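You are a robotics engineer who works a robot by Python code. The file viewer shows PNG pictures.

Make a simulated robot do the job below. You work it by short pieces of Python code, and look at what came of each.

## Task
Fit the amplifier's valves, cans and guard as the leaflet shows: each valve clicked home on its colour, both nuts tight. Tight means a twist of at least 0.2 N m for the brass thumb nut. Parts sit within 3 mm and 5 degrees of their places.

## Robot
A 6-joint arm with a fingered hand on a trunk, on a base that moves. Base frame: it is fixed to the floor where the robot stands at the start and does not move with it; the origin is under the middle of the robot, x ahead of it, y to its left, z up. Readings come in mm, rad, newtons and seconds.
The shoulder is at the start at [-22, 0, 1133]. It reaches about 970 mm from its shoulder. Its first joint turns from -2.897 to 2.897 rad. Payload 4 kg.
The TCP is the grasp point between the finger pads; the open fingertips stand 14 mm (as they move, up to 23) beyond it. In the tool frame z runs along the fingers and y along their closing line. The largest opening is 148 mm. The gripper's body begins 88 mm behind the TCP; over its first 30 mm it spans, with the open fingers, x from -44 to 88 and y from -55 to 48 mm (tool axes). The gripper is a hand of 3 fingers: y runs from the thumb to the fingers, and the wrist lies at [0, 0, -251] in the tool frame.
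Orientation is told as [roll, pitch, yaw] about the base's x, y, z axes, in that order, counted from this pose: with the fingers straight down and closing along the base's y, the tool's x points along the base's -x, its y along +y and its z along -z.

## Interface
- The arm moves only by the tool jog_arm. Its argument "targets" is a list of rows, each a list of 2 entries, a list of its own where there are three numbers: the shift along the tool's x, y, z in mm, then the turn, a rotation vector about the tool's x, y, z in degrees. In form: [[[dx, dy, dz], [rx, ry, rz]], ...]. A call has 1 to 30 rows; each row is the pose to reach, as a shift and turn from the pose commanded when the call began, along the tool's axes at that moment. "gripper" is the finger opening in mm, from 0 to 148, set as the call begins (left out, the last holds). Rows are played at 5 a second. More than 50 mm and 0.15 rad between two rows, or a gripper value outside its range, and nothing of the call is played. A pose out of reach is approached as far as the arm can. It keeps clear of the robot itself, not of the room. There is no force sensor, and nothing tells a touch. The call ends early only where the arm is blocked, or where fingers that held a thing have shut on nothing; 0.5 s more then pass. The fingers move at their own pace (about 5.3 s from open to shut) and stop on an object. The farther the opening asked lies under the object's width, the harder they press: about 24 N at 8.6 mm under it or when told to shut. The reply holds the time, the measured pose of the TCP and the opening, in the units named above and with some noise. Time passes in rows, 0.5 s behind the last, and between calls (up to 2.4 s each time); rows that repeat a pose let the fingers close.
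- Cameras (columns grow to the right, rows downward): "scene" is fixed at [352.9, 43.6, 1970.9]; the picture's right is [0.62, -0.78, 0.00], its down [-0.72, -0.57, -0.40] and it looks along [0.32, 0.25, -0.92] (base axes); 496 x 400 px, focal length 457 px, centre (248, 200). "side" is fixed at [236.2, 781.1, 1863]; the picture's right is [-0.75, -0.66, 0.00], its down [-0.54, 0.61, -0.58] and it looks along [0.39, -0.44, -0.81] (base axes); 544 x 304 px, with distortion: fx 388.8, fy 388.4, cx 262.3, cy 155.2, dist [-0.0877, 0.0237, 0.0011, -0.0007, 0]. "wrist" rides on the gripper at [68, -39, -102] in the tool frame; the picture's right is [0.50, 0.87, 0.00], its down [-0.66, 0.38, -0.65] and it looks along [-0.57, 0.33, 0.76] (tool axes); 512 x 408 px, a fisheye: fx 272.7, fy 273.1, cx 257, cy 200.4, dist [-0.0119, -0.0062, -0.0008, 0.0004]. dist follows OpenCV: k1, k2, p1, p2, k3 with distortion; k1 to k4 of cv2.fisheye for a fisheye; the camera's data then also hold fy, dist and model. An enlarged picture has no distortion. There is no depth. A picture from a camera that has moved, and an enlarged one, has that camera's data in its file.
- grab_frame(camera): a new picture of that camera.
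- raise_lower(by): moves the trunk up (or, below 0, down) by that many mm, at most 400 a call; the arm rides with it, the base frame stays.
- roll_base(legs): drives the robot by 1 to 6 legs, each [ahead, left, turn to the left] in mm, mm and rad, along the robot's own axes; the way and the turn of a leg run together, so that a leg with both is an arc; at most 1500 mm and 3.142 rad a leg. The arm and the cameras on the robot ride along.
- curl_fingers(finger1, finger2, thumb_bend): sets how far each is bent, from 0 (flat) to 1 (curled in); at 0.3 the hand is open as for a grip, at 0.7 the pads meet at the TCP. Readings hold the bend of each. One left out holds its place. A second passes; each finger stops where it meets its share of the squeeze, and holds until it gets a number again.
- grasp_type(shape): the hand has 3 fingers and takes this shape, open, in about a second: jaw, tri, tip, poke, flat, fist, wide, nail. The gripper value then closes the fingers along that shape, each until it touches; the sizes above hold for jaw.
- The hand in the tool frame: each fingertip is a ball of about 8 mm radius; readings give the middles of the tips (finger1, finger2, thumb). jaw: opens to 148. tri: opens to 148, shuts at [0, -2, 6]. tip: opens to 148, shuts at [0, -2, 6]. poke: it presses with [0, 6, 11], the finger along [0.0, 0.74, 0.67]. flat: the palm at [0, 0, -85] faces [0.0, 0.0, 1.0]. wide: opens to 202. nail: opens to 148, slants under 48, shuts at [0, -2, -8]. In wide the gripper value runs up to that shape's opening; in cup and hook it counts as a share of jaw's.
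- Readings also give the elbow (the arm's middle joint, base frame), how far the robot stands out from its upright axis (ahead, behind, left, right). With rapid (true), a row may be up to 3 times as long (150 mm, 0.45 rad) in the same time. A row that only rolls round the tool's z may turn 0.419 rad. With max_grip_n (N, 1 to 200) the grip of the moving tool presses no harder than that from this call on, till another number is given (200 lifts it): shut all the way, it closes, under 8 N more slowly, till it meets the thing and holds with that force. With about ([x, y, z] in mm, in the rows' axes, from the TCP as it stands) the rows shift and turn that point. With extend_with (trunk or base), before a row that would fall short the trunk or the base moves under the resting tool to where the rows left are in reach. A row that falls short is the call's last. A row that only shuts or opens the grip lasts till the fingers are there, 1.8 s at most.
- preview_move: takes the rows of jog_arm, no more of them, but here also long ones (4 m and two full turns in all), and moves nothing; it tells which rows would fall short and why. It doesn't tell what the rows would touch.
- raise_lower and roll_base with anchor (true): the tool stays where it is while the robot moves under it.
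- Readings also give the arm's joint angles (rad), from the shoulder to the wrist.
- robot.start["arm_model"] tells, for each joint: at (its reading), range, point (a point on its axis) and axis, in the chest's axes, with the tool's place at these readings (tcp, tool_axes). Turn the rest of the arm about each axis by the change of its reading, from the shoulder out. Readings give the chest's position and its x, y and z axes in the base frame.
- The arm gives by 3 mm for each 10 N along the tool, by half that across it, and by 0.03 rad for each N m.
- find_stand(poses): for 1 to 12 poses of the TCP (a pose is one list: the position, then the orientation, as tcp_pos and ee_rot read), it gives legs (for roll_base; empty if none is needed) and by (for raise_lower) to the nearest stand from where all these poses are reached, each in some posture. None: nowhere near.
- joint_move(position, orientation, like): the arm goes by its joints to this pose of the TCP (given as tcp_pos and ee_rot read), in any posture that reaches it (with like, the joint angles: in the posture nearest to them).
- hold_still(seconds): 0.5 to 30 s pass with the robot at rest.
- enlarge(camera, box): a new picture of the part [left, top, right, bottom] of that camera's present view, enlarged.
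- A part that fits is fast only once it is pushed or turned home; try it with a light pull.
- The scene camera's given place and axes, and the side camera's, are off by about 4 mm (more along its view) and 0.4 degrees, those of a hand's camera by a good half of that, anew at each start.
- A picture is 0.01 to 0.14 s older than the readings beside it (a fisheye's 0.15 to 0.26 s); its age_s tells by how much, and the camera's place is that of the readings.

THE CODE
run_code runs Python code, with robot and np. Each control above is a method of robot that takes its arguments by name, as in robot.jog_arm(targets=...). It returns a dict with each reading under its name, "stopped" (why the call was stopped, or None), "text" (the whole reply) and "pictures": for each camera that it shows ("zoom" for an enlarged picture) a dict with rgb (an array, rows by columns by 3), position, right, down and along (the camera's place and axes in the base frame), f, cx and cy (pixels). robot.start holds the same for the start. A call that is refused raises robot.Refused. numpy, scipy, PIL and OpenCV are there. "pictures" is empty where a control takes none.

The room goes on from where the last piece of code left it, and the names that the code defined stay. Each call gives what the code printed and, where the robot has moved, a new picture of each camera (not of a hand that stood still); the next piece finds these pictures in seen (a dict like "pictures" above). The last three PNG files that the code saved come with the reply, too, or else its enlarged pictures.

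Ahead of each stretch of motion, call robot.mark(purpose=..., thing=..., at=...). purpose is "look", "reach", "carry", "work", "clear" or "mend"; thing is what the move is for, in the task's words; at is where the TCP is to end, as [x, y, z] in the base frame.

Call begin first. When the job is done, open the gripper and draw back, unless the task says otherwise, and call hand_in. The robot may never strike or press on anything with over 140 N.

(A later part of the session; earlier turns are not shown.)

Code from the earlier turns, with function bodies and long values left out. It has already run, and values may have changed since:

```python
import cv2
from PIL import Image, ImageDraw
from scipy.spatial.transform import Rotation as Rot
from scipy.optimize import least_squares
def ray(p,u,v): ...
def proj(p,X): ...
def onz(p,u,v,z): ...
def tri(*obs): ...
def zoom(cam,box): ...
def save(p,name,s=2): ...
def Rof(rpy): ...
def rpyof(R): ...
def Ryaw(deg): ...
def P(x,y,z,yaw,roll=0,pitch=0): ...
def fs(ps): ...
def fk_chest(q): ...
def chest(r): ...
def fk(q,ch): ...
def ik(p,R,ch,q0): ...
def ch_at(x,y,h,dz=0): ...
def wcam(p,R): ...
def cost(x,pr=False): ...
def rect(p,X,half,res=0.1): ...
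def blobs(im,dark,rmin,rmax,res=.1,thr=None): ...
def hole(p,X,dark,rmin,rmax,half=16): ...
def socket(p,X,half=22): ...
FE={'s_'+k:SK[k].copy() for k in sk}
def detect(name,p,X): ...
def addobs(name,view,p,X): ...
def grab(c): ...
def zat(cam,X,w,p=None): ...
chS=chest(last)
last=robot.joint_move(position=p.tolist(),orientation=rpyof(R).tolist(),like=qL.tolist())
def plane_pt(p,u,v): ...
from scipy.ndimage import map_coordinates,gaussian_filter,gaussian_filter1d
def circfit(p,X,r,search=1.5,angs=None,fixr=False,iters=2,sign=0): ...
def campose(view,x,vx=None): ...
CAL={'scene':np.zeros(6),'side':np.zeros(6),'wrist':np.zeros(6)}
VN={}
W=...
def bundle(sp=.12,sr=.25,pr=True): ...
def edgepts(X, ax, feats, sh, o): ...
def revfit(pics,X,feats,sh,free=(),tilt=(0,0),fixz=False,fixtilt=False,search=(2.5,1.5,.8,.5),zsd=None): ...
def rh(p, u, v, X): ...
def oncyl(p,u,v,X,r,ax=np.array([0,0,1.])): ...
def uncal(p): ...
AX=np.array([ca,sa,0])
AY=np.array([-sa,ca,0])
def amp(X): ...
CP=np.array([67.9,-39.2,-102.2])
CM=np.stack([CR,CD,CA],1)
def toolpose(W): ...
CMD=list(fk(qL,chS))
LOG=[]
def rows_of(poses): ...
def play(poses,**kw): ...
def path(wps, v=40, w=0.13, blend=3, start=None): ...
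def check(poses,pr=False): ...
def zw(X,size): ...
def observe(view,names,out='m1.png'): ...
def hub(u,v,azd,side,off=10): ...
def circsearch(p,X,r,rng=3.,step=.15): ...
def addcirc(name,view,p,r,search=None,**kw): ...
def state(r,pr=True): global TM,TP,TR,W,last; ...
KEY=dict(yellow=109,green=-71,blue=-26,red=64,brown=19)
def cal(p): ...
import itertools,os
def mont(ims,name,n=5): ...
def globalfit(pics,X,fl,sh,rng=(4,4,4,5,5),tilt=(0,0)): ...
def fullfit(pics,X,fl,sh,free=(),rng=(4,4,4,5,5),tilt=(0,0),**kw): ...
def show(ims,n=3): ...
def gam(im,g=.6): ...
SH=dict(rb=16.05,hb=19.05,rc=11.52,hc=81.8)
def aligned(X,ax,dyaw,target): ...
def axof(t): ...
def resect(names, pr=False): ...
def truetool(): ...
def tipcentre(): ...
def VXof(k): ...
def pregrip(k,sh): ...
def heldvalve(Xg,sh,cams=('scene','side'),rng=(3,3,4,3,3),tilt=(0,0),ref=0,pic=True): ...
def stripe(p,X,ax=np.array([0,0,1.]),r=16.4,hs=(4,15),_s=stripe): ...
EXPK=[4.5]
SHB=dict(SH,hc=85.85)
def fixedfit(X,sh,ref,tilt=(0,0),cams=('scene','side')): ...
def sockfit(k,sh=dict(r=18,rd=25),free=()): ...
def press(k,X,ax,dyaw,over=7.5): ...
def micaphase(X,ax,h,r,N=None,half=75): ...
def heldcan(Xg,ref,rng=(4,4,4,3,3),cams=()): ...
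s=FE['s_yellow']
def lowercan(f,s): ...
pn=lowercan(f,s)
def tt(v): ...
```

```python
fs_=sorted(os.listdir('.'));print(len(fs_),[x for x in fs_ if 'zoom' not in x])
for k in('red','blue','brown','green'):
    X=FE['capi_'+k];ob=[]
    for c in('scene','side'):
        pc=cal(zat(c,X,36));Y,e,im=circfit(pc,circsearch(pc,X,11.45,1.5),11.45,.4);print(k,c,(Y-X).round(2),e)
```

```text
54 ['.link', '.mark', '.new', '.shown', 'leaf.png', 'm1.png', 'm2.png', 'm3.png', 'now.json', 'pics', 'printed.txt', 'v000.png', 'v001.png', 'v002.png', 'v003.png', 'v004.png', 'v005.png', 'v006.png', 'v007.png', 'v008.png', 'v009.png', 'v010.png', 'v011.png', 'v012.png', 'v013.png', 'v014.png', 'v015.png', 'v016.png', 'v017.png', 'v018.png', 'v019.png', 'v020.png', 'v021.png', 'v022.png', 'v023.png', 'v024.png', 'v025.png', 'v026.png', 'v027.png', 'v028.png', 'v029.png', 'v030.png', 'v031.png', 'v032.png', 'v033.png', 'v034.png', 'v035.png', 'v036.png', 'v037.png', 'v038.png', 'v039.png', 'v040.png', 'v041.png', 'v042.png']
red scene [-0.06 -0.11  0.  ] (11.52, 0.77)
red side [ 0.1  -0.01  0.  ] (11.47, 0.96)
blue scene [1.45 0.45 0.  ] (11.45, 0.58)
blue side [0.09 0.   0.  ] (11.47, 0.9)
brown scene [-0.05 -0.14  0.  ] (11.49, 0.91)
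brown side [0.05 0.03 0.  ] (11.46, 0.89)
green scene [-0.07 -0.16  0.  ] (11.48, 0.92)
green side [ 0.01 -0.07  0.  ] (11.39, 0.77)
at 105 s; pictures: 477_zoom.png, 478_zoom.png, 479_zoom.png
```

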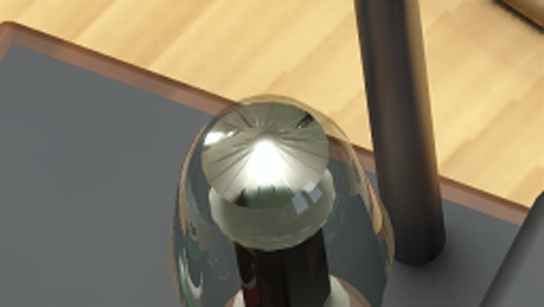

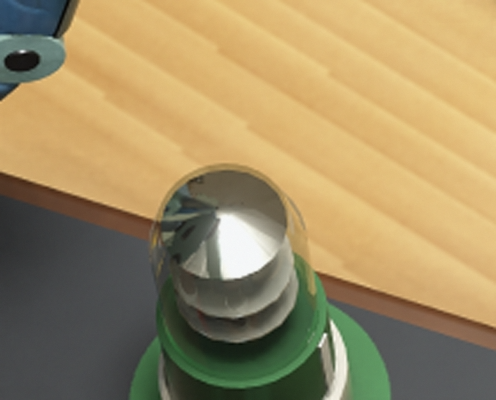

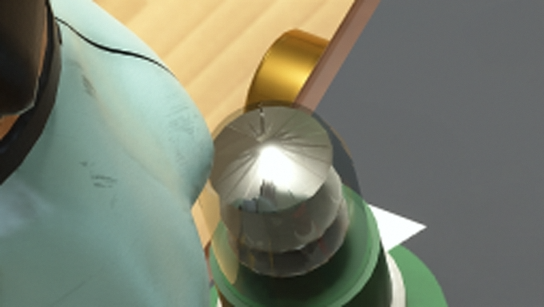

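```python
pf_=sorted(os.listdir('pics'));print(len(pf_),[x for x in pf_ if 'wrist' in x])
```

```text
954 ['000_wrist.json', '000_wrist.png', '001_wrist.json', '001_wrist.png', '065_wrist.json', '065_wrist.png', '075_wrist.json', '075_wrist.png', '076_wrist.json', '076_wrist.png', '078_wrist.json', '078_wrist.png', '079_wrist.json', '079_wrist.png', '092_wrist.json', '092_wrist.png', '093_wrist.json', '093_wrist.png', '117_wrist.json', '117_wrist.png', '120_wrist.json', '120_wrist.png', '121_wrist.json', '121_wrist.png', '137_wrist.json', '137_wrist.png', '139_wrist.json', '139_wrist.png', '141_wrist.json', '141_wrist.png', '142_wrist.json', '142_wrist.png', '148_wrist.json', '148_wrist.png', '149_wrist.json', '149_wrist.png', '165_wrist.json', '165_wrist.png', '174_wrist.json', '174_wrist.png', '176_wrist.json', '176_wrist.png', '185_wrist.json', '185_wrist.png', '187_wrist.json', '187_wrist.png', '196_wrist.json', '196_wrist.png', '198_wrist.json', '198_wrist.png', '207_wrist.json', '207_wrist.png', '209_wrist.json', '209_wrist.png', '212_wrist.json', '212_wrist.png', '215_wrist.json', '215_wrist.png', '217_wrist.json', '217_wrist.png', '220_wrist.json', '220_wrist.png', '228_wrist.json', '228_wrist.png', '234_wrist.json', '234_wrist.png', '242_wrist.json', '242_wrist.png', '244_wrist.json', '244_wrist.png', '252_wrist.json', '252_wrist.png', '254_wrist.json', '254_wrist.png', '257_wrist.json', '257_wrist.png', '260_wrist.json', '260_wrist.png', '262_wrist.json', '262_wrist.png', '267_wrist.json', '267_wrist.png', '276_wrist.json', '276_wrist.png', '278_wrist.json', '278_wrist.png', '288_wrist.json', '288_wrist.png', '297_wrist.json', '297_wrist.png', '299_wrist.json', '299_wrist.png', '302_wrist.json', '302_wrist.png', '305_wrist.json', '305_wrist.png', '307_wrist.json',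 '307_wrist.png', '312_wrist.json', '312_wrist.png', '322_wrist.json', '322_wrist.png', '327_wrist.json', '327_wrist.png', '336_wrist.json', '336_wrist.png', '340_wrist.json', '340_wrist.png', '347_wrist.json', '347_wrist.png', '354_wrist.json', '354_wrist.png', '357_wrist.json', '357_wrist.png', '362_wrist.json', '362_wrist.png', '364_wrist.json', '364_wrist.png', '367_wrist.json', '367_wrist.png', '381_wrist.json', '381_wrist.png', '383_wrist.json', '383_wrist.png', '392_wrist.json', '392_wrist.png', '400_wrist.json', '400_wrist.png', '402_wrist.json', '402_wrist.png', '405_wrist.json', '405_wrist.png', '408_wrist.json', '408_wrist.png', '418_wrist.json', '418_wrist.png', '422_wrist.json', '422_wrist.png', '424_wrist.json', '424_wrist.png', '428_wrist.json', '428_wrist.png', '431_wrist.json', '431_wrist.png', '442_wrist.json', '442_wrist.png', '444_wrist.json', '444_wrist.png', '455_wrist.json', '455_wrist.png', '457_wrist.json', '457_wrist.png', '462_wrist.json', '462_wrist.png', '466_wrist.json', '466_wrist.png', '471_wrist.json', '471_wrist.png']
at 105 s; pictures: none, as the robot has not moved
```

```python
import json
WP={}
for x_ in pf_:
    if x_.endswith('wrist.json'):
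        j=json.load(open('pics/'+x_));d={k:(np.array(v) if isinstance(v,list) else v) for k,v in j.items()}
        if 'position' not in d: continue
        p_,_=toolpose(d)
        for L in LOG:
            if np.allclose(L[3],p_,atol=.01,rtol=0) and L[0] not in WP: d['rgb']=np.array(Image.open('pics/'+x_[:-4]+'png').convert('RGB'));WP[L[0]]=d
print(sorted(WP))
def motion(ta,tb):
    A_,B_=cal(WP[ta]),WP[tb];ga,gb=[cv2.cvtColor(gam(p['rgb']),cv2.COLOR_RGB2GRAY) for p in(A_,B_)]
    m=np.zeros_like(ga);m[6:122,60:450]=255;m[90:300,8:55]=255;m[90:300,455:504]=255;m[235:335,160:225]=255;m[235:335,295:355]=255
    p0=cv2.goodFeaturesToTrack(ga,300,.02,5,mask=m);p1,st,_=cv2.calcOpticalFlowPyrLK(ga,gb,p0,None,winSize=(13,13),maxLevel=2)
    p0=p0[st[:,0]==1,0]+.5;p1=p1[st[:,0]==1,0]+.5
    X=np.array([onz(A_,*u,910) for u in p0]);ok=np.array([(-30<amp(x)[0]<95 and abs(amp(x)[1])<140) for x in X]);X=X[ok];p1=p1[ok]
    def fr(x):
        Rr=Rot.from_rotvec(x[3:]*1e-3).as_matrix();q=dict(A_,position=A_['position']+x[:3],right=Rr@A_['right'],down=Rr@A_['down'],along=Rr@A_['along'])
        return np.r_[(proj(q,X)-p1).ravel()/.1,x[3:]/3]
    s=least_squares(fr,np.zeros(6),loss='cauchy');s=least_squares(fr,s.x,loss='cauchy');c={L[0]:L[1] for L in LOG}
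    dt=s.x[:3]+np.cross(s.x[3:]*1e-3,c[ta]-A_['position'])
    print(ta,tb,'cmd',(c[tb]-c[ta]).round(1),'moved',dt.round(2),'n',len(X),'med',np.median(abs(s.fun)).round(2))
for nm,a_,b_,c_ in(('blue',28.4,29.5,30.6),('red',42.5,43.3,44.2),('brown',56.7,57.5,58.4),('yellow',72.6,73.7,74.6),('green',86.6,87.7,88.6),('can',103.8,104.8,105.5)):
    print(nm);motion(a_,b_);motion(b_,c_)
```

```text
[11.9, 16.7, 18.0, 19.8, 25.1, 26.2, 27.7, 28.4, 29.5, 30.6, 34.7, 36.5, 40.6, 42.5, 43.3, 44.2, 48.8, 50.6, 54.8, 56.7, 57.5, 58.4, 62.6, 65.0, 70.5, 72.6, 73.7, 74.6, 78.8, 79.7, 84.3, 86.6, 87.7, 88.6, 92.2, 94.6, 95.9, 98.1, 101.4, 103.8, 104.8, 105.5]
blue
28.4 29.5 cmd [ 0.   0.  10.8] moved [ 0.31 -0.06  0.9 ] n 57 med 0.4
29.5 30.6 cmd [ 0.  0. -2.] moved [0.61 1.03 0.44] n 61 med 0.54
red
42.5 43.3 cmd [0.  0.  8.9] moved [-0.26  0.13  0.63] n 44 med 0.92
43.3 44.2 cmd [ 0.  0. -3.] moved [ 0.49 -1.63  0.13] n 45 med 2.19
brown
56.7 57.5 cmd [0.  0.  8.5] moved [0.04 0.13 0.35] n 64 med 0.53
57.5 58.4 cmd [ 0.   0.  -1.5] moved [0.58 0.41 1.3 ] n 70 med 0.68
yellow
72.6 73.7 cmd [0.  0.  8.5] moved [-0.24 -0.14  0.65] n 61 med 1.46
73.7 74.6 cmd [-1.   1.  -1.5] moved [-0.48  1.13  0.78] n 59 med 2.4
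green
86.6 87.7 cmd [0.  0.  8.5] moved [-0.41  0.07  1.01] n 3 med 0.09
87.7 88.6 cmd [ 0.   0.  -1.5] moved [-0.47 -0.28 -2.44] n 3 med 0.1
can
103.8 104.8 cmd [0.  0.  5.2] moved [-0.52  0.6  -0.01] n 5 med 0.29
104.8 105.5 cmd [0. 0. 2.] moved [0.02 0.18 0.71] n 5 med 0.39
at 105 s; pictures: none, as the robot has not moved
```

```python
def motion2(ta,tb,zs=903.5):
    A_,B_=cal(WP[ta]),WP[tb];ga,gb=[gaussian_filter(np.log(p['rgb'].astype(float)+15),(1,1,0)) for p in(A_,B_)]
    ga,gb=[g-gaussian_filter(g,(5,5,0)) for g in(ga,gb)]
    pts=[]
    o=FE['s_red']
    for k in('green','yellow'):
        for r_ in(24,25,26):
            for a in np.radians(np.arange(-50,90,2)): pts.append(np.r_[FE['s_'+k][:2]+r_*np.array([np.cos(a),np.sin(a)]),zs])
    for k in('red','brown','blue'):
        for r_ in(10.5,11.5,12.5):
            for a in np.radians(np.arange(0,360,6)): pts.append(FE['capi_'+k]+[r_*np.cos(a),r_*np.sin(a),0])
    for y in np.arange(-140,141,2):
        for x in(94,96,98,100): pts.append(np.r_[(o+AX*x+AY*y)[:2],zs])
    for x in np.arange(40,100,2):
        for y in(-141,-139,-137,137,139,141): pts.append(np.r_[(o+AX*x+AY*y)[:2],zs])
    X=np.array(pts);u=proj(A_,X);u0,v0=u.T
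    ok=(v0>5)&(v0<345)&(u0>8)&(u0<504)&((v0<128)|(u0<55)|(u0>455)|((v0>235)&(((u0>160)&(u0<228))|((u0>290)&(u0<360)))));X=X[ok]
    smp=lambda g,u:np.stack([map_coordinates(g[...,c],[u[:,1]-.5,u[:,0]-.5],order=3,prefilter=False) for c in range(3)],1)
    Ia=smp(ga,proj(A_,X))
    def fr(x):
        Rr=Rot.from_rotvec(x[3:]*1e-3).as_matrix();q=dict(A_,position=A_['position']+x[:3],right=Rr@A_['right'],down=Rr@A_['down'],along=Rr@A_['along'])
        return np.r_[(smp(gb,proj(q,X))-Ia).ravel()/.03,x[3:]/3]
    s=least_squares(fr,np.zeros(6),loss='soft_l1');c={L[0]:L[1] for L in LOG};dt=s.x[:3]+np.cross(s.x[3:]*1e-3,c[ta]-A_['position'])
    print(ta,tb,'cmd',(c[tb]-c[ta]).round(1),'moved',dt.round(2),'n',len(X),'med',np.median(abs(s.fun)).round(2))
for a_,b_ in((86.6,87.7),(87.7,88.6),(103.8,104.8),(104.8,105.5)): motion2(a_,b_)
robot.mark(purpose='carry',thing='can',at=[701,583,971])
play([(CMD[0]-[0,0,1.5],CMD[1])]);WP[last['time']]=W;motion2(105.5,last['time'])
f=heldcan(s-[0,0,14],s,rng=(2,2,3,2,2),cams=('scene','side'))
```

```text
86.6 87.7 cmd [0.  0.  8.5] moved [0.08 0.23 0.64] n 1446 med 0.24
87.7 88.6 cmd [ 0.   0.  -1.5] moved [ 1.11 -1.02 -0.43] n 1437 med 0.29
103.8 104.8 cmd [0.  0.  5.2] moved [-0.41  0.77  0.24] n 1469 med 0.28
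104.8 105.5 cmd [0. 0. 2.] moved [ 0.43 -0.14  1.67] n 1472 med 0.27
t 106.0 cmd [700.71 583.91 973.61] [ -0.23   0.15 169.  ] | off cam [ 0.3 -1.2 -0.3] [ 0.07 -0.22 -0.11] read [-0.9 -0.1 -1. ] [ 0.18 -0.24 -0.09] 
   w 37.0 [[23.6, 13.0, 5.1], [-20.6, 13.6, 5.2], [-0.5, -24.0, 4.4]] q [-0.731, 0.696, 0.0, 1.326, -0.098, 1.021, 2.546] stop None
105.5 106.0 cmd [ 0.   0.  -1.5] moved [-0.5  -0.5   0.38] n 1470 med 0.23
fit [701.61 582.34 905.51] tilt [-0.17 -0.06] {'r': 20.45, 'rh': 6.95, 'h': 80.0} [0.87, 0.99]
wrist rel [  0.56  -0.76 -13.02]
fit [700.5  583.08 904.53] tilt [-0.06 -0.18] {'r': 20.45, 'rh': 6.95, 'h': 80.0} [0.65, 0.61]
fixed rel [ -0.56  -0.01 -14.01]
at 106 s; pictures: scene, wrist, side, v043.png
```

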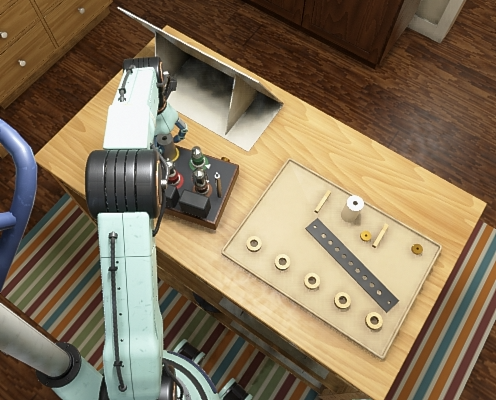

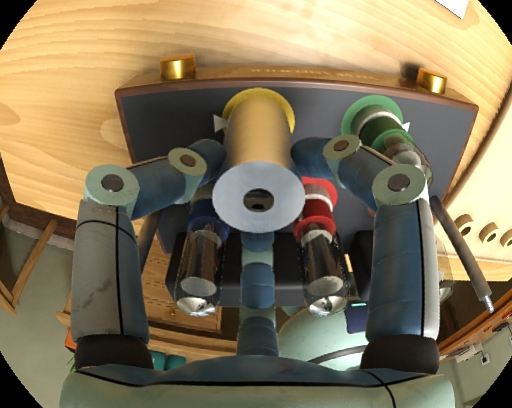

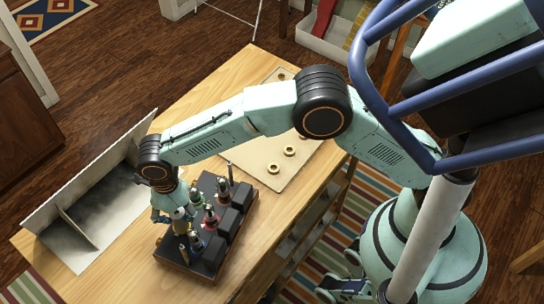

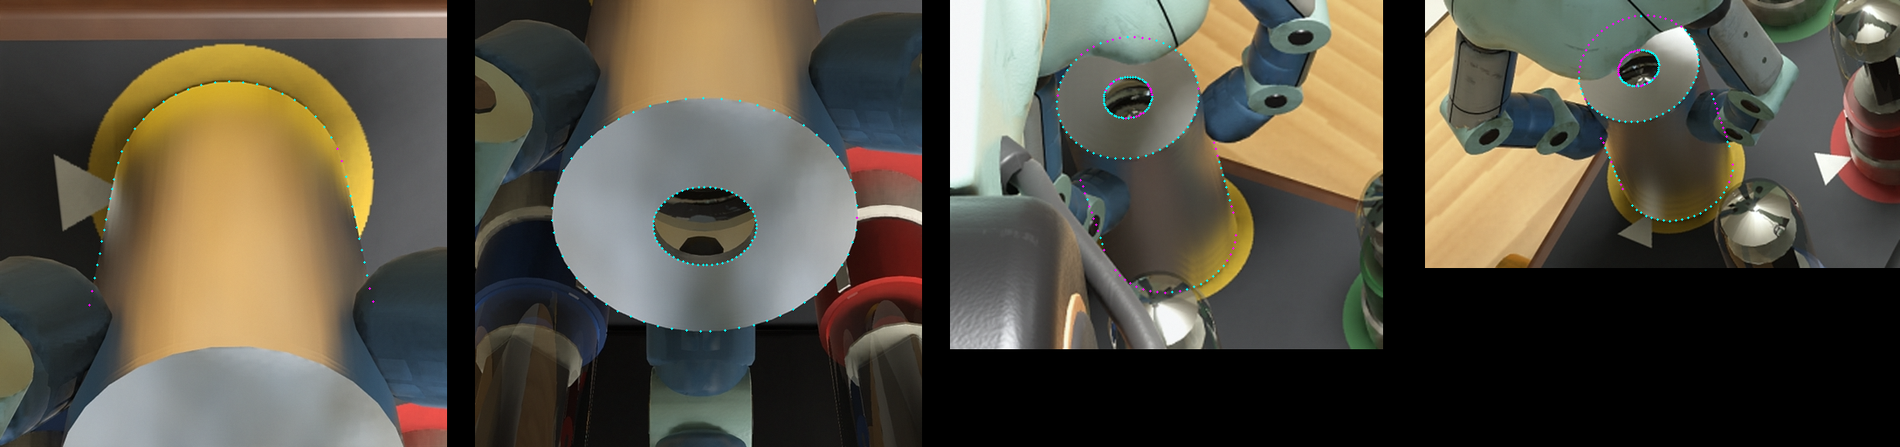

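```python
def motion3(ta,tb,empty,caps,discs):
    A_,B_=cal(WP[ta]),WP[tb];ga,gb=[gaussian_filter(np.log(p['rgb'].astype(float)+15),(1,1,0)) for p in(A_,B_)]
    ga,gb=[g-gaussian_filter(g,(4,4,0)) for g in(ga,gb)];pts=[]
    cir=lambda c,rs,st:[c+[r_*np.cos(a),r_*np.sin(a),0] for r_ in rs for a in np.radians(np.arange(0,360,st))]
    for k in empty: pts+=cir(FE['s_'+k],(4,7.3,8.7,10.1,17),5)
    for k in caps: pts+=cir(FE['capi_'+k],(11,11.5,12),5)
    for k in discs:
        c=FE['s_'+k]-[0,0,15];pts+=[x for x in cir(c,(24.3,25,25.7),3) if (x-c)@(A_['position']-c)>0]
    X=np.array(pts);u0,v0=proj(A_,X).T
    ok=(v0>5)&(v0<345)&(u0>8)&(u0<504)&((v0<126)|(u0<55)|(u0>455)|((v0>212)&(((u0>160)&(u0<225))|((u0>295)&(u0<360)))));X=X[ok]
    smp=lambda g,u:np.stack([map_coordinates(g[...,c],[u[:,1]-.5,u[:,0]-.5],order=3,prefilter=False) for c in range(3)],1)
    Ia=smp(ga,proj(A_,X));Ls={L[0]:L for L in LOG}
    w0=(Rot.from_matrix(Ls[tb][4]@Ls[ta][4].T).as_rotvec()+Rot.from_matrix(Rof(Ls[tb][6])@Rof(Ls[ta][6]).T).as_rotvec())*500
    def fr(x):
        Rr=Rot.from_rotvec(x[3:]*1e-3).as_matrix();q=dict(A_,position=A_['position']+x[:3],right=Rr@A_['right'],down=Rr@A_['down'],along=Rr@A_['along'])
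        return np.r_[(smp(gb,proj(q,X))-Ia).ravel()/.05,(x[3:]-w0)/1.]
    s=least_squares(fr,np.zeros(6),loss='soft_l1');dt=s.x[:3]+np.cross(s.x[3:]*1e-3,Ls[ta][1]-A_['position'])
    print(ta,tb,'cmd',(Ls[tb][1]-Ls[ta][1]).round(1),'moved',dt.round(2),'n',len(X),'med',np.median(abs(s.fun)).round(2))
al=['blue','red','brown','yellow','green']
for i,ts in enumerate(((28.4,29.5,30.6),(42.5,43.3,44.2),(56.7,57.5,58.4),(72.6,73.7,74.6),(86.6,87.7,88.6))):
    print(al[i])
    for a_,b_ in zip(ts,ts[1:]): motion3(a_,b_,al[i+1:],al[:i],al[i:])
print('blue 15N->25N');motion3(27.7,28.4,al[1:],[],al)
print('can');motion3(105.5,106.0,[],['red','blue'],['yellow','green'])
```

```text
blue
28.4 29.5 cmd [ 0.   0.  10.8] moved [ 0.29 -0.09  0.85] n 1939 med 0.16
29.5 30.6 cmd [ 0.  0. -2.] moved [0.61 1.01 0.31] n 1949 med 0.25
red
42.5 43.3 cmd [0.  0.  8.9] moved [-0.07 -0.01  0.72] n 1035 med 0.2
43.3 44.2 cmd [ 0.  0. -3.] moved [ 0.26 -1.12  0.82] n 1028 med 0.27
brown
56.7 57.5 cmd [0.  0.  8.5] moved [0.13 0.19 0.54] n 1047 med 0.13
57.5 58.4 cmd [ 0.   0.  -1.5] moved [0.49 0.19 0.79] n 1044 med 0.2
yellow
72.6 73.7 cmd [0.  0.  8.5] moved [-0.01 -0.03  0.62] n 783 med 0.26
73.7 74.6 cmd [-1.   1.  -1.5] moved [-0.52  1.07  0.53] n 785 med 0.37
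green
86.6 87.7 cmd [0.  0.  8.5] moved [0.12 0.22 0.63] n 582 med 0.28
87.7 88.6 cmd [ 0.   0.  -1.5] moved [ 1.03 -0.93 -0.43] n 582 med 0.39
blue 15N->25N
27.7 28.4 cmd [ 0.   0.  -4.5] moved [ 0.35  0.37 -1.43] n 1941 med 0.18
can
105.5 106.0 cmd [ 0.   0.  -1.5] moved [-0.5  -0.45  0.39] n 747 med 0.21
at 106 s; pictures: none, as the robot has not moved
```

```python
play([(CMD[0]+[.3,0,-1.5],CMD[1]),(CMD[0]+[.5,0,-3],CMD[1])])
robot.mark(purpose='clear',thing='can',at=[701,583,1050])
play([tuple(CMD)]*2,gripper=54)
def capnow(k):
    X=FE['capi_'+k];o=[]
    for c in('scene','side'):
        pc=cal(zat(c,X,36));Y,e,im=circfit(pc,circsearch(pc,X,11.45,2.5),11.45,.4);o.append((c,(Y-X)[:2].round(2),e))
    return o
def pulltest(k,yaw,z,op,sh,rs):
    s=FE['s_'+k];R=Ryaw(yaw)
    ps=path([([*CMD[0][:2],1020],None,25),([*CMD[0][:2],1058],None,30),([*s[:2],1058],R),([*s[:2],1025],None,30),([*s[:2],z],None,22)],v=42,blend=2)
    check(ps);robot.mark(purpose='reach',thing=k+' valve',at=[*s[:2].round().tolist(),z]);play(ps,gripper=op)
    resect(rs);p,_=truetool();d=(s-p)*[1,1,0];print('d',d);assert np.linalg.norm(d)<3.5
    robot.mark(purpose='work',thing=k+' valve',at=[*s[:2].round().tolist(),z+2])
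    play([(CMD[0]+d*.6,CMD[1])]*4,gripper=0,max_grip_n=16);WP[last['time']]=W;t0=last['time']
    play([(CMD[0]+[0,0,2.2],CMD[1]),(CMD[0]+[0,0,4.2],CMD[1])]);WP[last['time']]=W
    motion3(t0,last['time'],[],[x for x in('red','blue','brown','green') if x!=k],al)
    resect(rs);EXPK[0]=KEY[k] if k!='green' else -50;f=heldvalve(s+[0,0,2],sh,ref=s,rng=(1,1,3,1,1));print(capnow(k));return f
f=pulltest('blue',-195,990,54,SH,['capi_red','capi_brown','capi_green','postR'])
```

```text
t 106.7 cmd [701.21 583.91 970.61] [ -0.23   0.15 169.  ] | off cam [ 0.2 -0.6  1.9] [ 0.15 -0.15 -0.05] read [-0.4  0.8  0.6] [ 0.18 -0.24 -0.09] 
   w 37.0 [[23.6, 13.0, 5.1], [-20.6, 13.6, 5.2], [-0.5, -24.0, 4.4]] q [-0.731, 0.702, 0.0, 1.321, -0.098, 1.021, 2.546] stop None
t 107.8 cmd [701.21 583.91 970.61] [ -0.23   0.15 169.  ] | off cam [ 0.2 -0.6  0.7] [ 0.11 -0.1  -0.23] read [ 0.5 -0.1  0.5] [ 0.02 -0.2  -0.09] 
   w 56.1 [[31.2, 18.5, 5.4], [-30.0, 16.3, 6.9], [0.0, -35.5, 4.7]] q [-0.73, 0.703, 0.0, 1.321, -0.098, 1.019, 2.546] stop None
10 rows; joint margins [2.01 1.36 1.04 2.75 0.83 0.26]
every row is in reach
fingertips at the last pose, as now bent (base frame): [[648.0, 571.0, 984.0], [589.0, 587.0, 984.0], [631.0, 630.0, 985.0]]
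t 110.2 cmd [622.5 596.2 990. ] [  0.   0. 165.] | off cam [-0.1 -0.6  1.2] [-0.17 -0.07  0.04] read [-0.7 -1.3  0.1] [-0.2  -0.07  0.01] 
   w 56.0 [[31.2, 18.5, 5.4], [-30.0, 16.3, 6.9], [0.0, -35.5, 4.7]] q [-0.845, 0.569, 0.0, 1.529, -0.117, 0.965, 2.744] stop None
resect [('capi_green', 0.02)] [-0.46  0.37  1.12 -0.48 -0.67  0.03]
d [ 1.256  0.391 -0.   ]
t 112.8 cmd [623.25 596.43 990.  ] [  0.   0. 165.] | off cam [ 0.4 -0.8  0.9] [-0.06 -0.06 -0.01] read [-0.1 -0.7 -1.2] [-0.08 -0.1   0.07] 
   w 26.0 [[16.7, 10.3, 6.2], [-17.5, 9.5, 5.3], [0.1, -19.1, 4.5]] q [-0.845, 0.572, 0.0, 1.525, -0.117, 0.965, 2.744] stop None
t 113.7 cmd [623.25 596.43 994.2 ] [  0.   0. 165.] | off cam [ 0.1 -1.3 -2.6] [-0.15 -0.13  0.08] read [-0.7  0.1 -4.8] [-0.2  -0.07  0.07] 
   w 24.6 [[16.7, 10.3, 6.2], [-17.5, 9.5, 5.3], [0.1, -19.1, 4.5]] q [-0.845, 0.569, 0.0, 1.525, -0.117, 0.969, 2.744] stop None
112.8 113.7 cmd [0.  0.  4.2] moved [0.02 0.07 0.68] n 973 med 0.09
resect [('capi_green', 0.03)] [-1.23 -0.27  1.29 -0.24 -0.95 -0.48]
fit [622.11 597.04 920.3 ] tilt [-0.14 -0.17] {'rb': 16.05, 'hb': 19.05, 'rc': 11.52, 'hc': 81.8} [0.73, 0.85]
stripe (-26.4, 11.2, 15) wrist rel [-0.39  0.84  1.76]
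fit [622.33 596.16 920.3 ] tilt [-0.14 -0.17] {'rb': 16.05, 'hb': 19.05, 'rc': 11.52, 'hc': 81.8} [0.58, 0.85]
fixed cams rel [-0.17 -0.03  1.76]
[('scene', array([ 0.04, -0.07]), (11.47, 0.76)), ('side', array([-0.02,  0.03]), (11.38, 0.67))]
at 114 s; pictures: scene, wrist, side, v044.png
```

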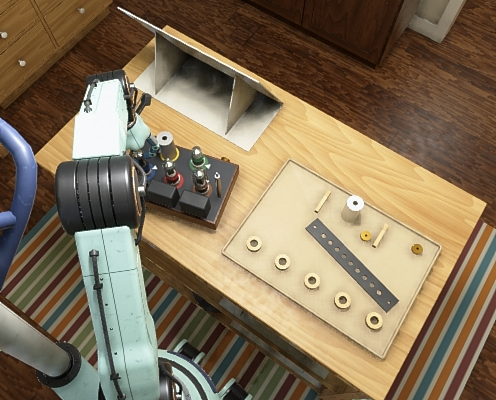

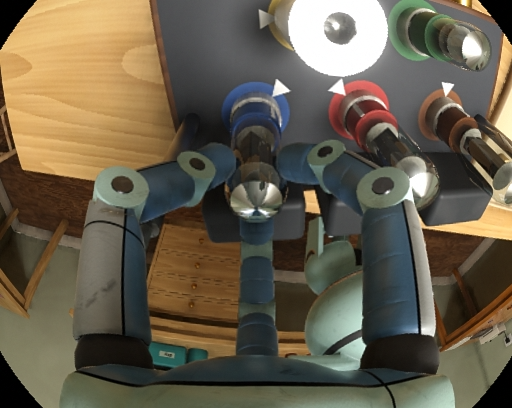

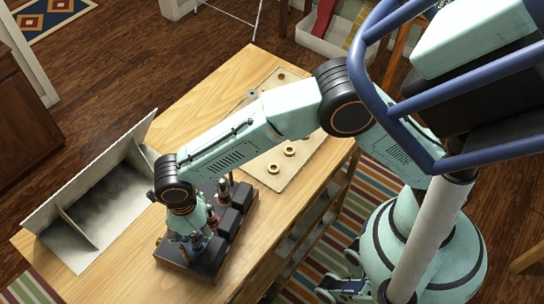

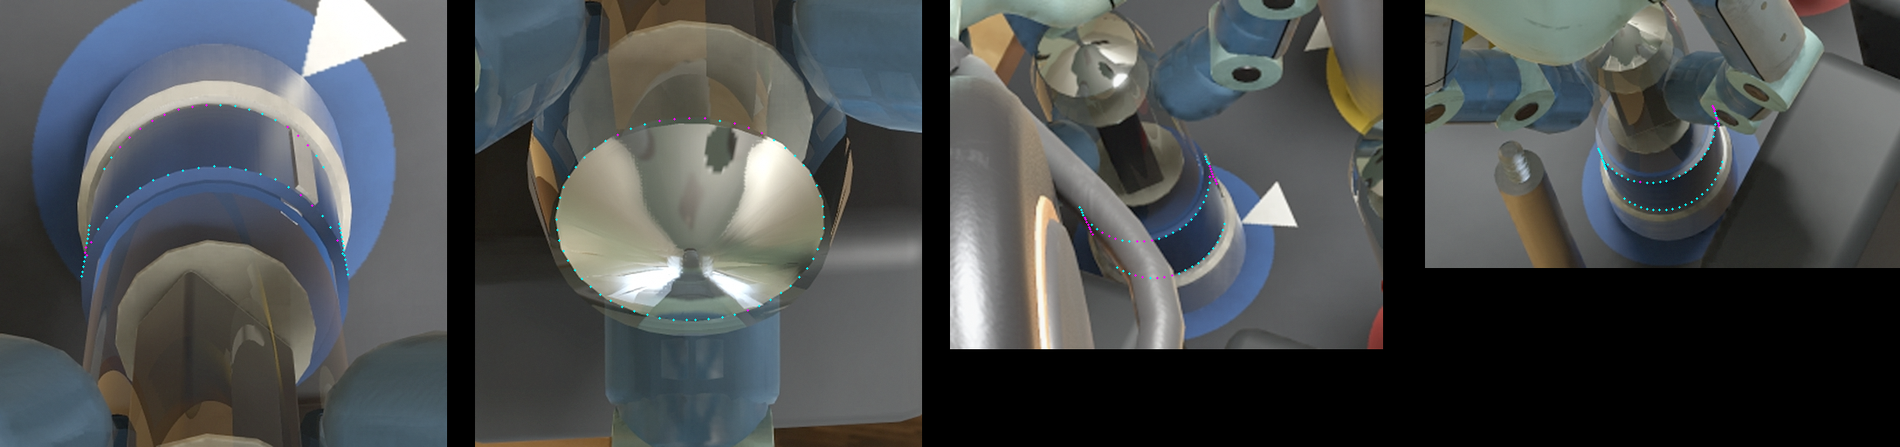

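```python
robot.mark(purpose='clear',thing='blue valve',at=[623,596,1058])
play([(CMD[0]-[0,0,3],CMD[1])]*2,gripper=50);print(capnow('blue'))
f=pulltest('brown',-186,990,58,SHB,['capi_red','capi_blue','capi_green','postL'])
```

```text
t 114.6 cmd [623.25 596.43 991.2 ] [  0.   0. 165.] | off cam [-0.4 -0.  -0.1] [-0.18 -0.06 -0.02] read [-0.4  0.4 -1.3] [-0.08 -0.1   0.01] 
   w 49.5 [[26.5, 16.1, 4.7], [-27.5, 15.8, 5.9], [0.1, -33.2, 6.2]] q [-0.845, 0.571, 0.0, 1.522, -0.115, 0.969, 2.742] stop None
[('scene', array([-0.  , -0.08]), (11.47, 0.76)), ('side', array([ 0.11, -0.04]), (11.51, 0.67))]
11 rows; joint margins [2.01 1.5  0.81 2.75 0.91 0.26]
every row is in reach
fingertips at the last pose, as now bent (base frame): [[700.0, 426.0, 985.0], [646.0, 432.0, 984.0], [678.0, 478.0, 984.0]]
t 117.1 cmd [674.67 444.86 990.  ] [  0.   0. 174.] | off cam [ 1.3 -0.4  0.1] [ 0.31 -0.07  0.15] read [1.1 0.2 0. ] [ 0.23 -0.02  0.18] 
   w 58.8 [[31.9, 18.6, 6.0], [-32.3, 17.5, 5.6], [0.2, -36.8, 6.1]] q [-0.557, 0.421, 0.0, 1.758, -0.082, 0.857, 2.283] stop None
resect [('capi_green', 0.01)] [-0.57  0.15 -0.06 -0.05 -0.24 -0.2 ]
d [-0.995 -0.138 -0.   ]
t 119.5 cmd [674.08 444.78 990.  ] [  0.   0. 174.] | off cam [ 1.2 -1.   0.4] [ 0.24 -0.05  0.05] read [ 0.1  0.2 -0.3] [ 0.23 -0.02  0.06] 
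   w 34.4 [[21.2, 12.9, 5.2], [-20.6, 12.2, 5.2], [-0.2, -23.3, 5.0]] q [-0.557, 0.417, 0.0, 1.763, -0.082, 0.855, 2.285] stop None
t 120.4 cmd [674.08 444.78 994.2 ] [  0.   0. 174.] | off cam [ 1.2 -0.8  0.4] [ 0.24 -0.16  0.19] read [-0.3  0.2  0. ] [ 0.33 -0.15  0.06] 
   w 33.5 [[21.2, 12.9, 5.2], [-19.2, 12.4, 4.9], [-0.2, -23.3, 5.0]] q [-0.557, 0.412, 0.0, 1.759, -0.082, 0.864, 2.285] stop None
119.5 120.4 cmd [0.  0.  4.2] moved [0.04 0.05 0.97] n 945 med 0.1
resect [] [0. 0. 0. 0. 0. 0.]
fit [675.37 444.47 923.91] tilt [-0.2  -0.07] {'rb': 16.05, 'hb': 19.05, 'rc': 11.52, 'hc': 85.85} [0.85, 0.97]
stripe (19.4, 11.2, 24) wrist rel [ 0.7  -0.39  5.4 ]
fit [674.29 444.23 923.91] tilt [-0.2  -0.07] {'rb': 16.05, 'hb': 19.05, 'rc': 11.52, 'hc': 85.85} [0.73, 0.22]
fixed cams rel [-0.38 -0.63  5.4 ]
[('scene', array([1.  , 0.87]), (11.52, 0.66)), ('side', array([ 1.26, -0.3 ]), (11.52, 0.82))]
at 120 s; pictures: scene, wrist, side, v045.png
```

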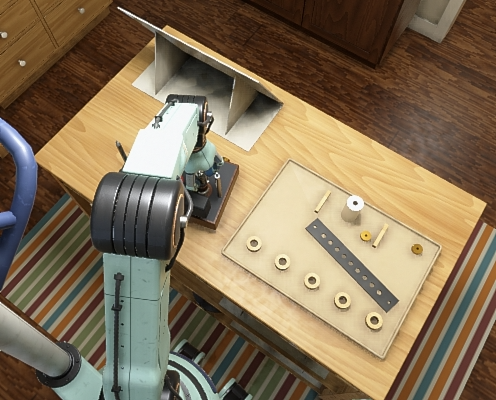

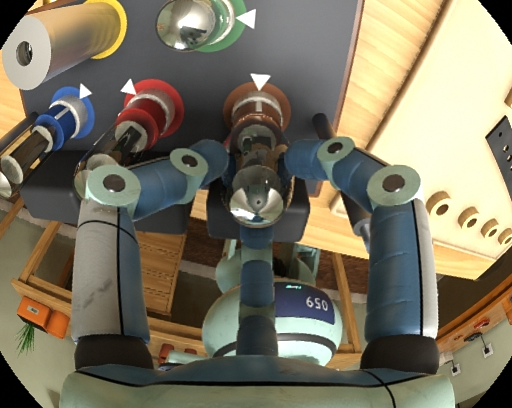

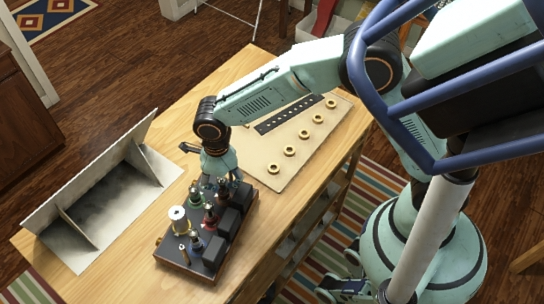

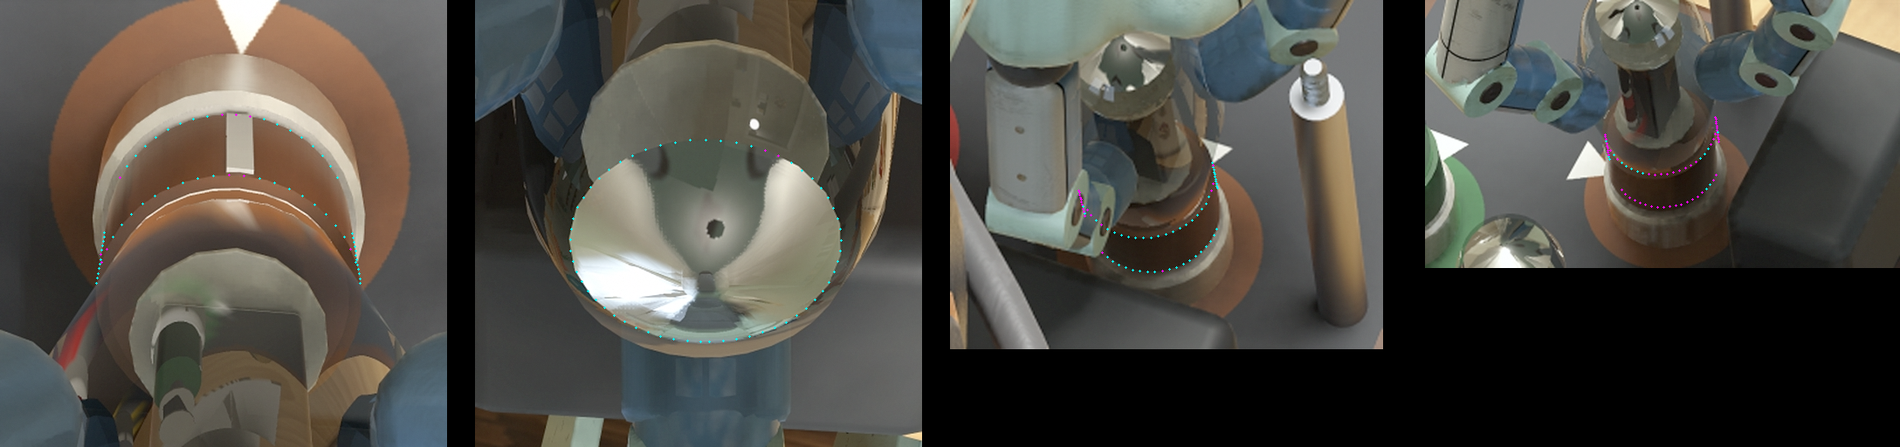

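```python
s=FE['s_brown']
robot.mark(purpose='mend',thing='brown valve',at=[674,445,1010])
play(path([(CMD[0]+[0,0,17],None)],v=6,blend=1),max_grip_n=24,gripper=0)
FE['cani_y']=np.r_[FE['s_yellow'][:2],983.3]
print([hole(cal(zat(c,FE['cani_y'],40)),FE['cani_y'],True,5.5,8.5)[:2] for c in('scene','side')])
RS=['capi_red','capi_blue','capi_green','postR'];resect(RS)
f=heldvalve(s+[0,0,21],SHB,ref=s,rng=(3,3,4,3,3),cams=());g=fixedfit(f['X'],SHB,s,f['tilt']);h=sockfit('brown')
```

```text
t 121.5 cmd [ 674.08  444.78 1011.2 ] [  0.   0. 174.] | off cam [-0.4 -0.   1.4] [ 0.26 -0.14  0.2 ] read [-1.2  0.5  0.6] [ 0.34 -0.04  0.18] 
   w 33.8 [[21.2, 12.9, 5.2], [-19.2, 12.4, 4.9], [0.1, -22.8, 5.6]] q [-0.562, 0.384, 0.0, 1.745, -0.08, 0.904, 2.285] stop None
[(None, None), (array([701.163, 582.981, 983.3  ]), np.float64(6.427077979340691))]
resect [('capi_green', 0.02)] [ 1.88 -0.3   0.09  0.12  0.6   0.52]
fit [675.14 443.45 942.27] tilt [-0.48 -0.1 ] {'rb': 16.05, 'hb': 19.05, 'rc': 11.52, 'hc': 85.85} [0.87, 0.88]
stripe (20.6, 11.2, 24) wrist rel [ 0.47 -1.41 23.76]
fit [674.32 444.85 941.19] tilt [-0.39 -0.11] {'rb': 16.05, 'hb': 19.05, 'rc': 11.52, 'hc': 85.85} [0.49, 0.74]
rel [-0.35 -0.01 22.68]
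fit [674.63 443.89 918.51] tilt [-0.  0.] {'r': 18.0, 'rd': 25.0} [0.53]
socket seen at [-0.04 -0.97 -0.  ]
at 122 s; pictures: scene, wrist, side, v046.png, v047.png, v048.png
```

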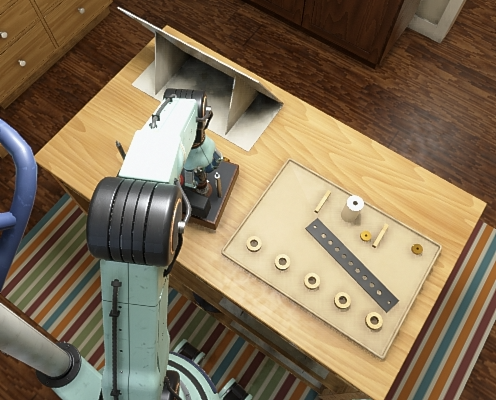

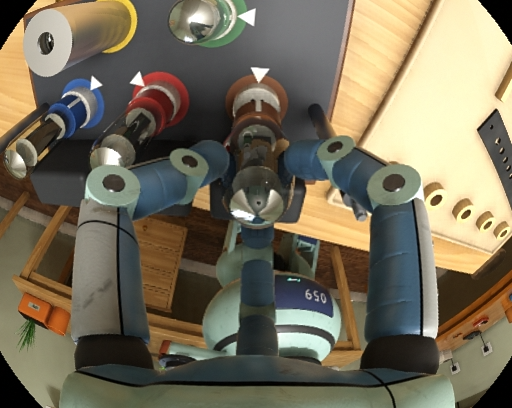

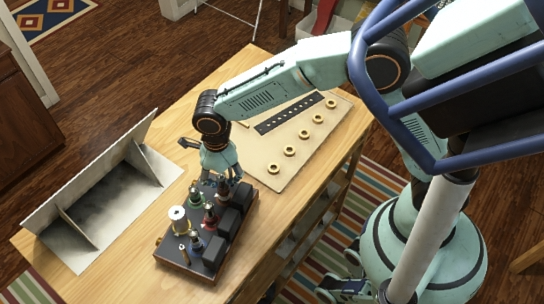

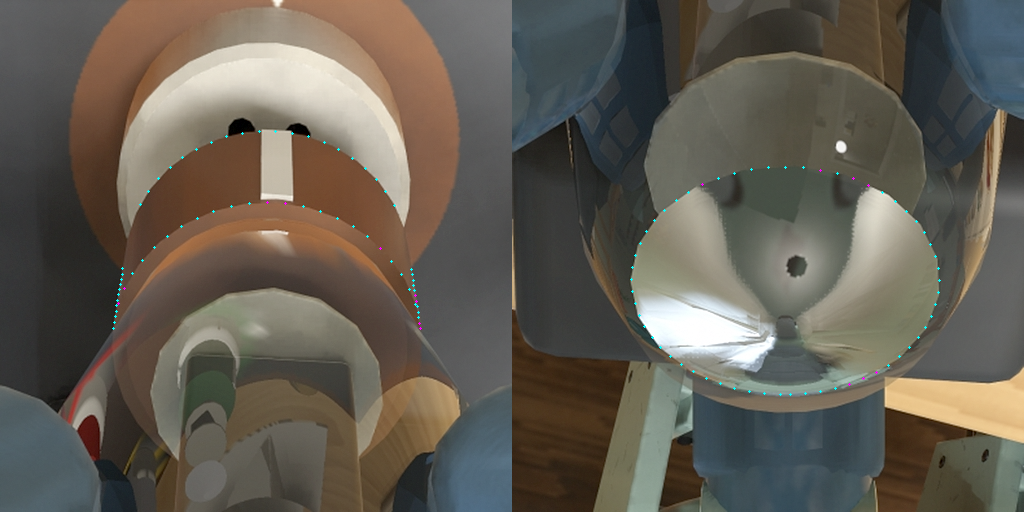

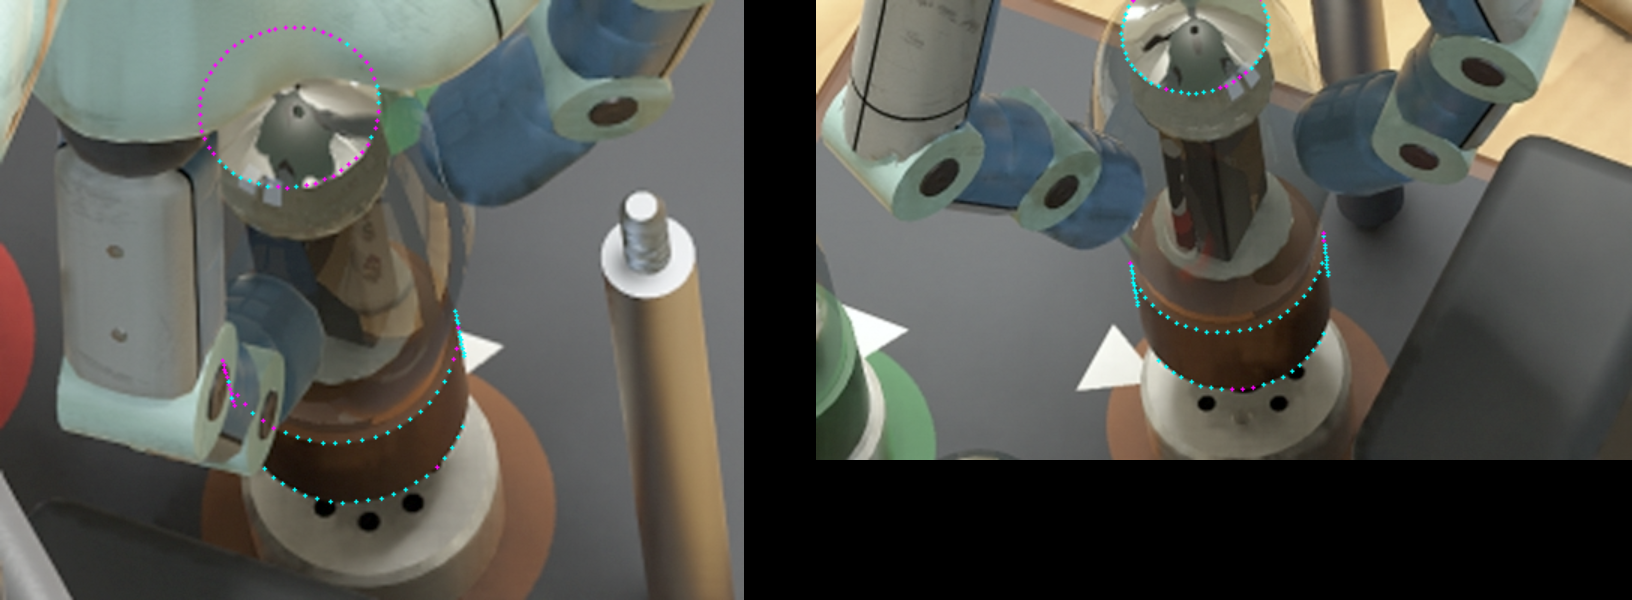

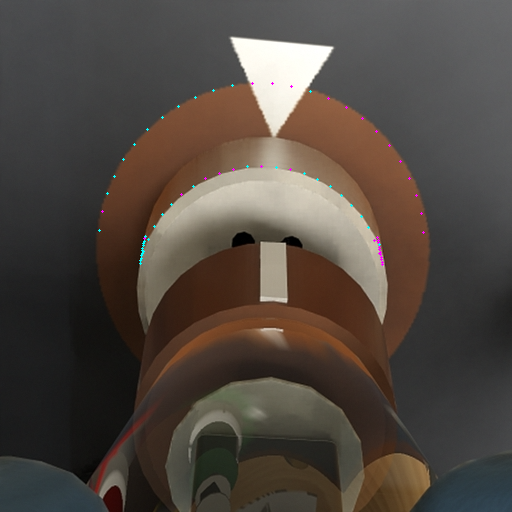

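```python
p1,R1=aligned(g['X'],g['ax'],-1.3,s+[0,0,17.]);pn=p1-[0,0,16];print(pn)
robot.mark(purpose='mend',thing='brown valve',at=pn.round().tolist())
play(path([(p1,R1,2.5),(pn-[0,0,8.5],R1)],v=4,blend=1));c=capnow('brown');print(c);WP[last['time']]=W;t0=last['time']
assert np.linalg.norm(c[1][1])<.5
robot.mark(purpose='work',thing='brown valve',at=pn.round().tolist())
play(path([(pn+[0,0,1.4],None)],v=5,blend=1));print(capnow('brown'));WP[last['time']]=W
motion3(t0,last['time'],[],['red','blue','green'],al)
f2=heldvalve(s+[0,0,1],SHB,ref=s,rng=(2,2,3,1,1),cams=());print('hand-valve',truetool()[0][2]-f2['X'][2],'at hover',tt('w%d'%(len(LOG)-2))[2]-f['X'][2])
```

```text
[674.913 444.912 989.52 ]
t 123.9 cmd [674.91 444.91 981.02] [  0.15  -0.38 172.7 ] | off cam [ 0.7 -0.3  8. ] [ 0.24 -0.36  0.16] read [-0.8 -0.4  7.6] [ 0.11 -0.34  0.16] 
   w 34.6 [[20.0, 11.8, 5.3], [-19.2, 12.4, 4.9], [0.1, -22.8, 5.6]] q [-0.557, 0.424, 0.0, 1.756, -0.084, 0.857, 2.309] stop None
[('scene', array([-0.03, -0.16]), (11.51, 0.6)), ('side', array([0.09, 0.02]), (11.47, 0.79))]
t 125.0 cmd [674.91 444.91 990.92] [  0.15  -0.38 172.7 ] | off cam [0.7 0.2 0.1] [ 0.03 -0.13  0.15] read [-0.8 -0.  -1. ] [ 0.07 -0.16  0.1 ] 
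   w 34.3 [[20.0, 12.9, 4.9], [-19.8, 12.7, 4.5], [0.1, -22.8, 5.6]] q [-0.559, 0.422, 0.0, 1.752, -0.084, 0.867, 2.307] stop None
[('scene', array([-0.06, -0.16]), (11.44, 0.69)), ('side', array([0.11, 0.06]), (11.47, 0.78))]
123.9 125.0 cmd [0.  0.  9.9] moved [0.05 0.15 0.94] n 969 med 0.09
fit [675.42 444.9  921.36] tilt [0.   0.03] {'rb': 16.05, 'hb': 19.05, 'rc': 11.52, 'hc': 85.85} [0.85, 0.92]
stripe (18.9, 11.0, 23) wrist rel [0.75 0.04 2.85]
hand-valve 69.61734024478903 at hover 70.04096168828471
at 125 s; pictures: scene, wrist, side, v049.png
```

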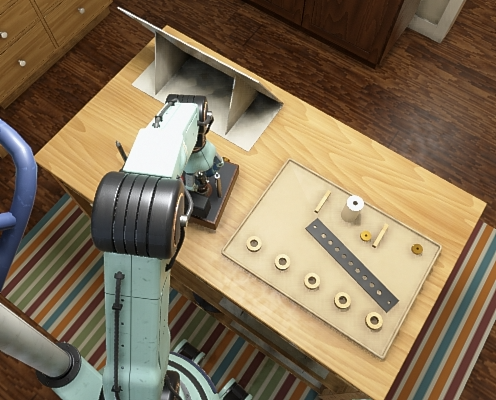

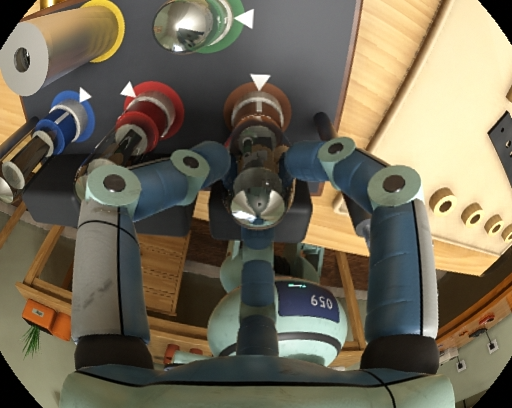

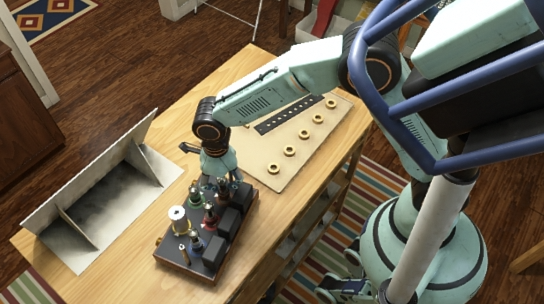

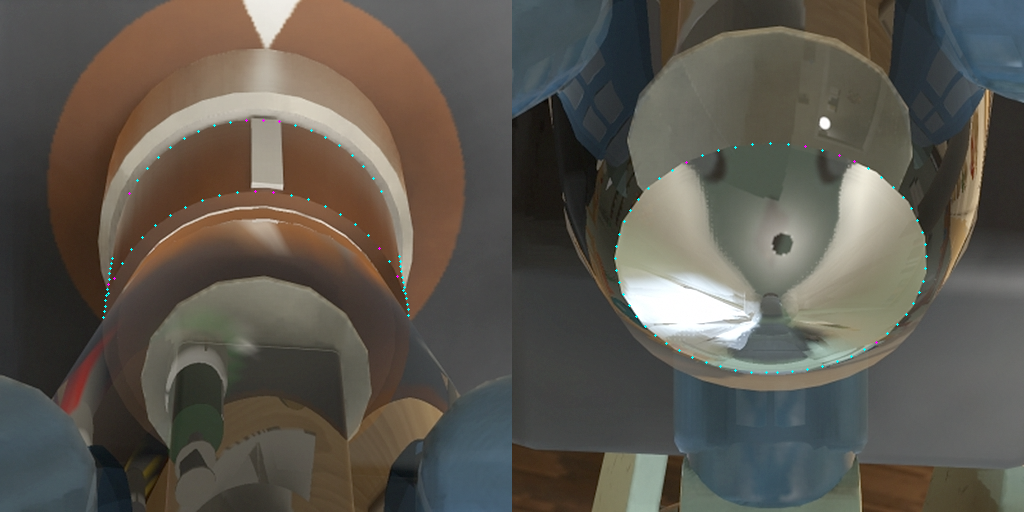

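```python
for k in('can2','nut1','nut2','gA','gB'):
    X,e,im=detect(k,cal(zat('scene',FE[k],44)),FE[k]);print(k,None if X is None else (X-FE[k]).round(2))
robot.mark(purpose='clear',thing='brown valve',at=[675,445,1070])
play([(CMD[0]-[0,0,2],CMD[1])]*2,gripper=56);print(capnow('brown'))
x=FE['can2'];Rg=Ryaw(-191)
ps=path([([*CMD[0][:2],1035],None,25),([*CMD[0][:2],1085],None),([x[0]-30,x[1]+50,1040],Rg),([*x[:2],1005],None),([*x[:2],972],None,30)],v=46)
check(ps);print([p.round().tolist() for p,R in ps])
robot.mark(purpose='reach',thing='second can',at=[*x[:2].round().tolist(),929])
play(ps,gripper=62)
f=heldcan(x-[0,0,80],x-[0,0,80],rng=(4,4,4,.5,.5));p,R=truetool();d=f['X']+f['ax']*64-p;print('can-hand',d)
```

```text
can2 [-0.01  0.01  0.  ]
nut1 [0.01 0.07 0.  ]
nut2 [0.11 0.09 0.  ]
gA [-0.14 -0.14  0.  ]
gB [-0.21 -0.05  0.  ]
t 125.9 cmd [674.91 444.91 988.92] [  0.15  -0.38 172.7 ] | off cam [0.1 0.7 1.2] [ 0.17 -0.16  0.19] read [ 1.2 -0.  -0.6] [ 0.17 -0.29  0.1 ] 
   w 56.6 [[30.0, 18.2, 5.4], [-30.8, 18.1, 5.3], [0.2, -35.6, 4.9]] q [-0.559, 0.424, 0.0, 1.754, -0.084, 0.864, 2.307] stop None
[('scene', array([-0.02, -0.05]), (11.57, 0.68)), ('side', array([ 0.14, -0.01]), (11.5, 0.82))]
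16 rows; joint margins [2.3  1.32 0.81 2.78 0.87 0.69]
every row is in reach
fingertips at the last pose, as now bent (base frame): [[898.0, 90.0, 967.0], [839.0, 102.0, 966.0], [879.0, 149.0, 967.0]]
[[675.0, 445.0, 993.0], [675.0, 445.0, 1005.0], [675.0, 445.0, 1030.0], [679.0, 438.0, 1055.0], [690.0, 419.0, 1072.0], [709.0, 388.0, 1076.0], [732.0, 350.0, 1070.0], [754.0, 311.0, 1064.0], [777.0, 273.0, 1057.0], [800.0, 234.0, 1051.0], [823.0, 197.0, 1044.0], [844.0, 161.0, 1031.0], [860.0, 134.0, 1011.0], [869.0, 119.0, 991.0], [872.0, 114.0, 977.0], [872.0, 114.0, 972.0]]
t 129.5 cmd [871.97 113.86 972.  ] [  0.   0. 169.] | off cam [ 0.3 -2.5  1.8] [ 0.17 -0.02 -0.16] read [ 1.4 -2.1  0.8] [ 0.23 -0.04  0.08] 
   w 61.0 [[32.3, 19.8, 6.6], [-33.3, 19.7, 6.0], [0.0, -38.8, 6.0]] q [0.119, 0.742, 0.0, 1.178, 0.019, 1.098, 1.641] stop None
fit [871.69 113.13 859.78] tilt [-0.05  0.04] {'r': 20.45, 'rh': 6.95, 'h': 80.0} [0.98, 0.99]
wrist rel [-0.29 -0.72  0.76]
can-hand [ -0.609   1.798 -50.02 ]
at 130 s; pictures: scene, wrist, side, v050.png
```

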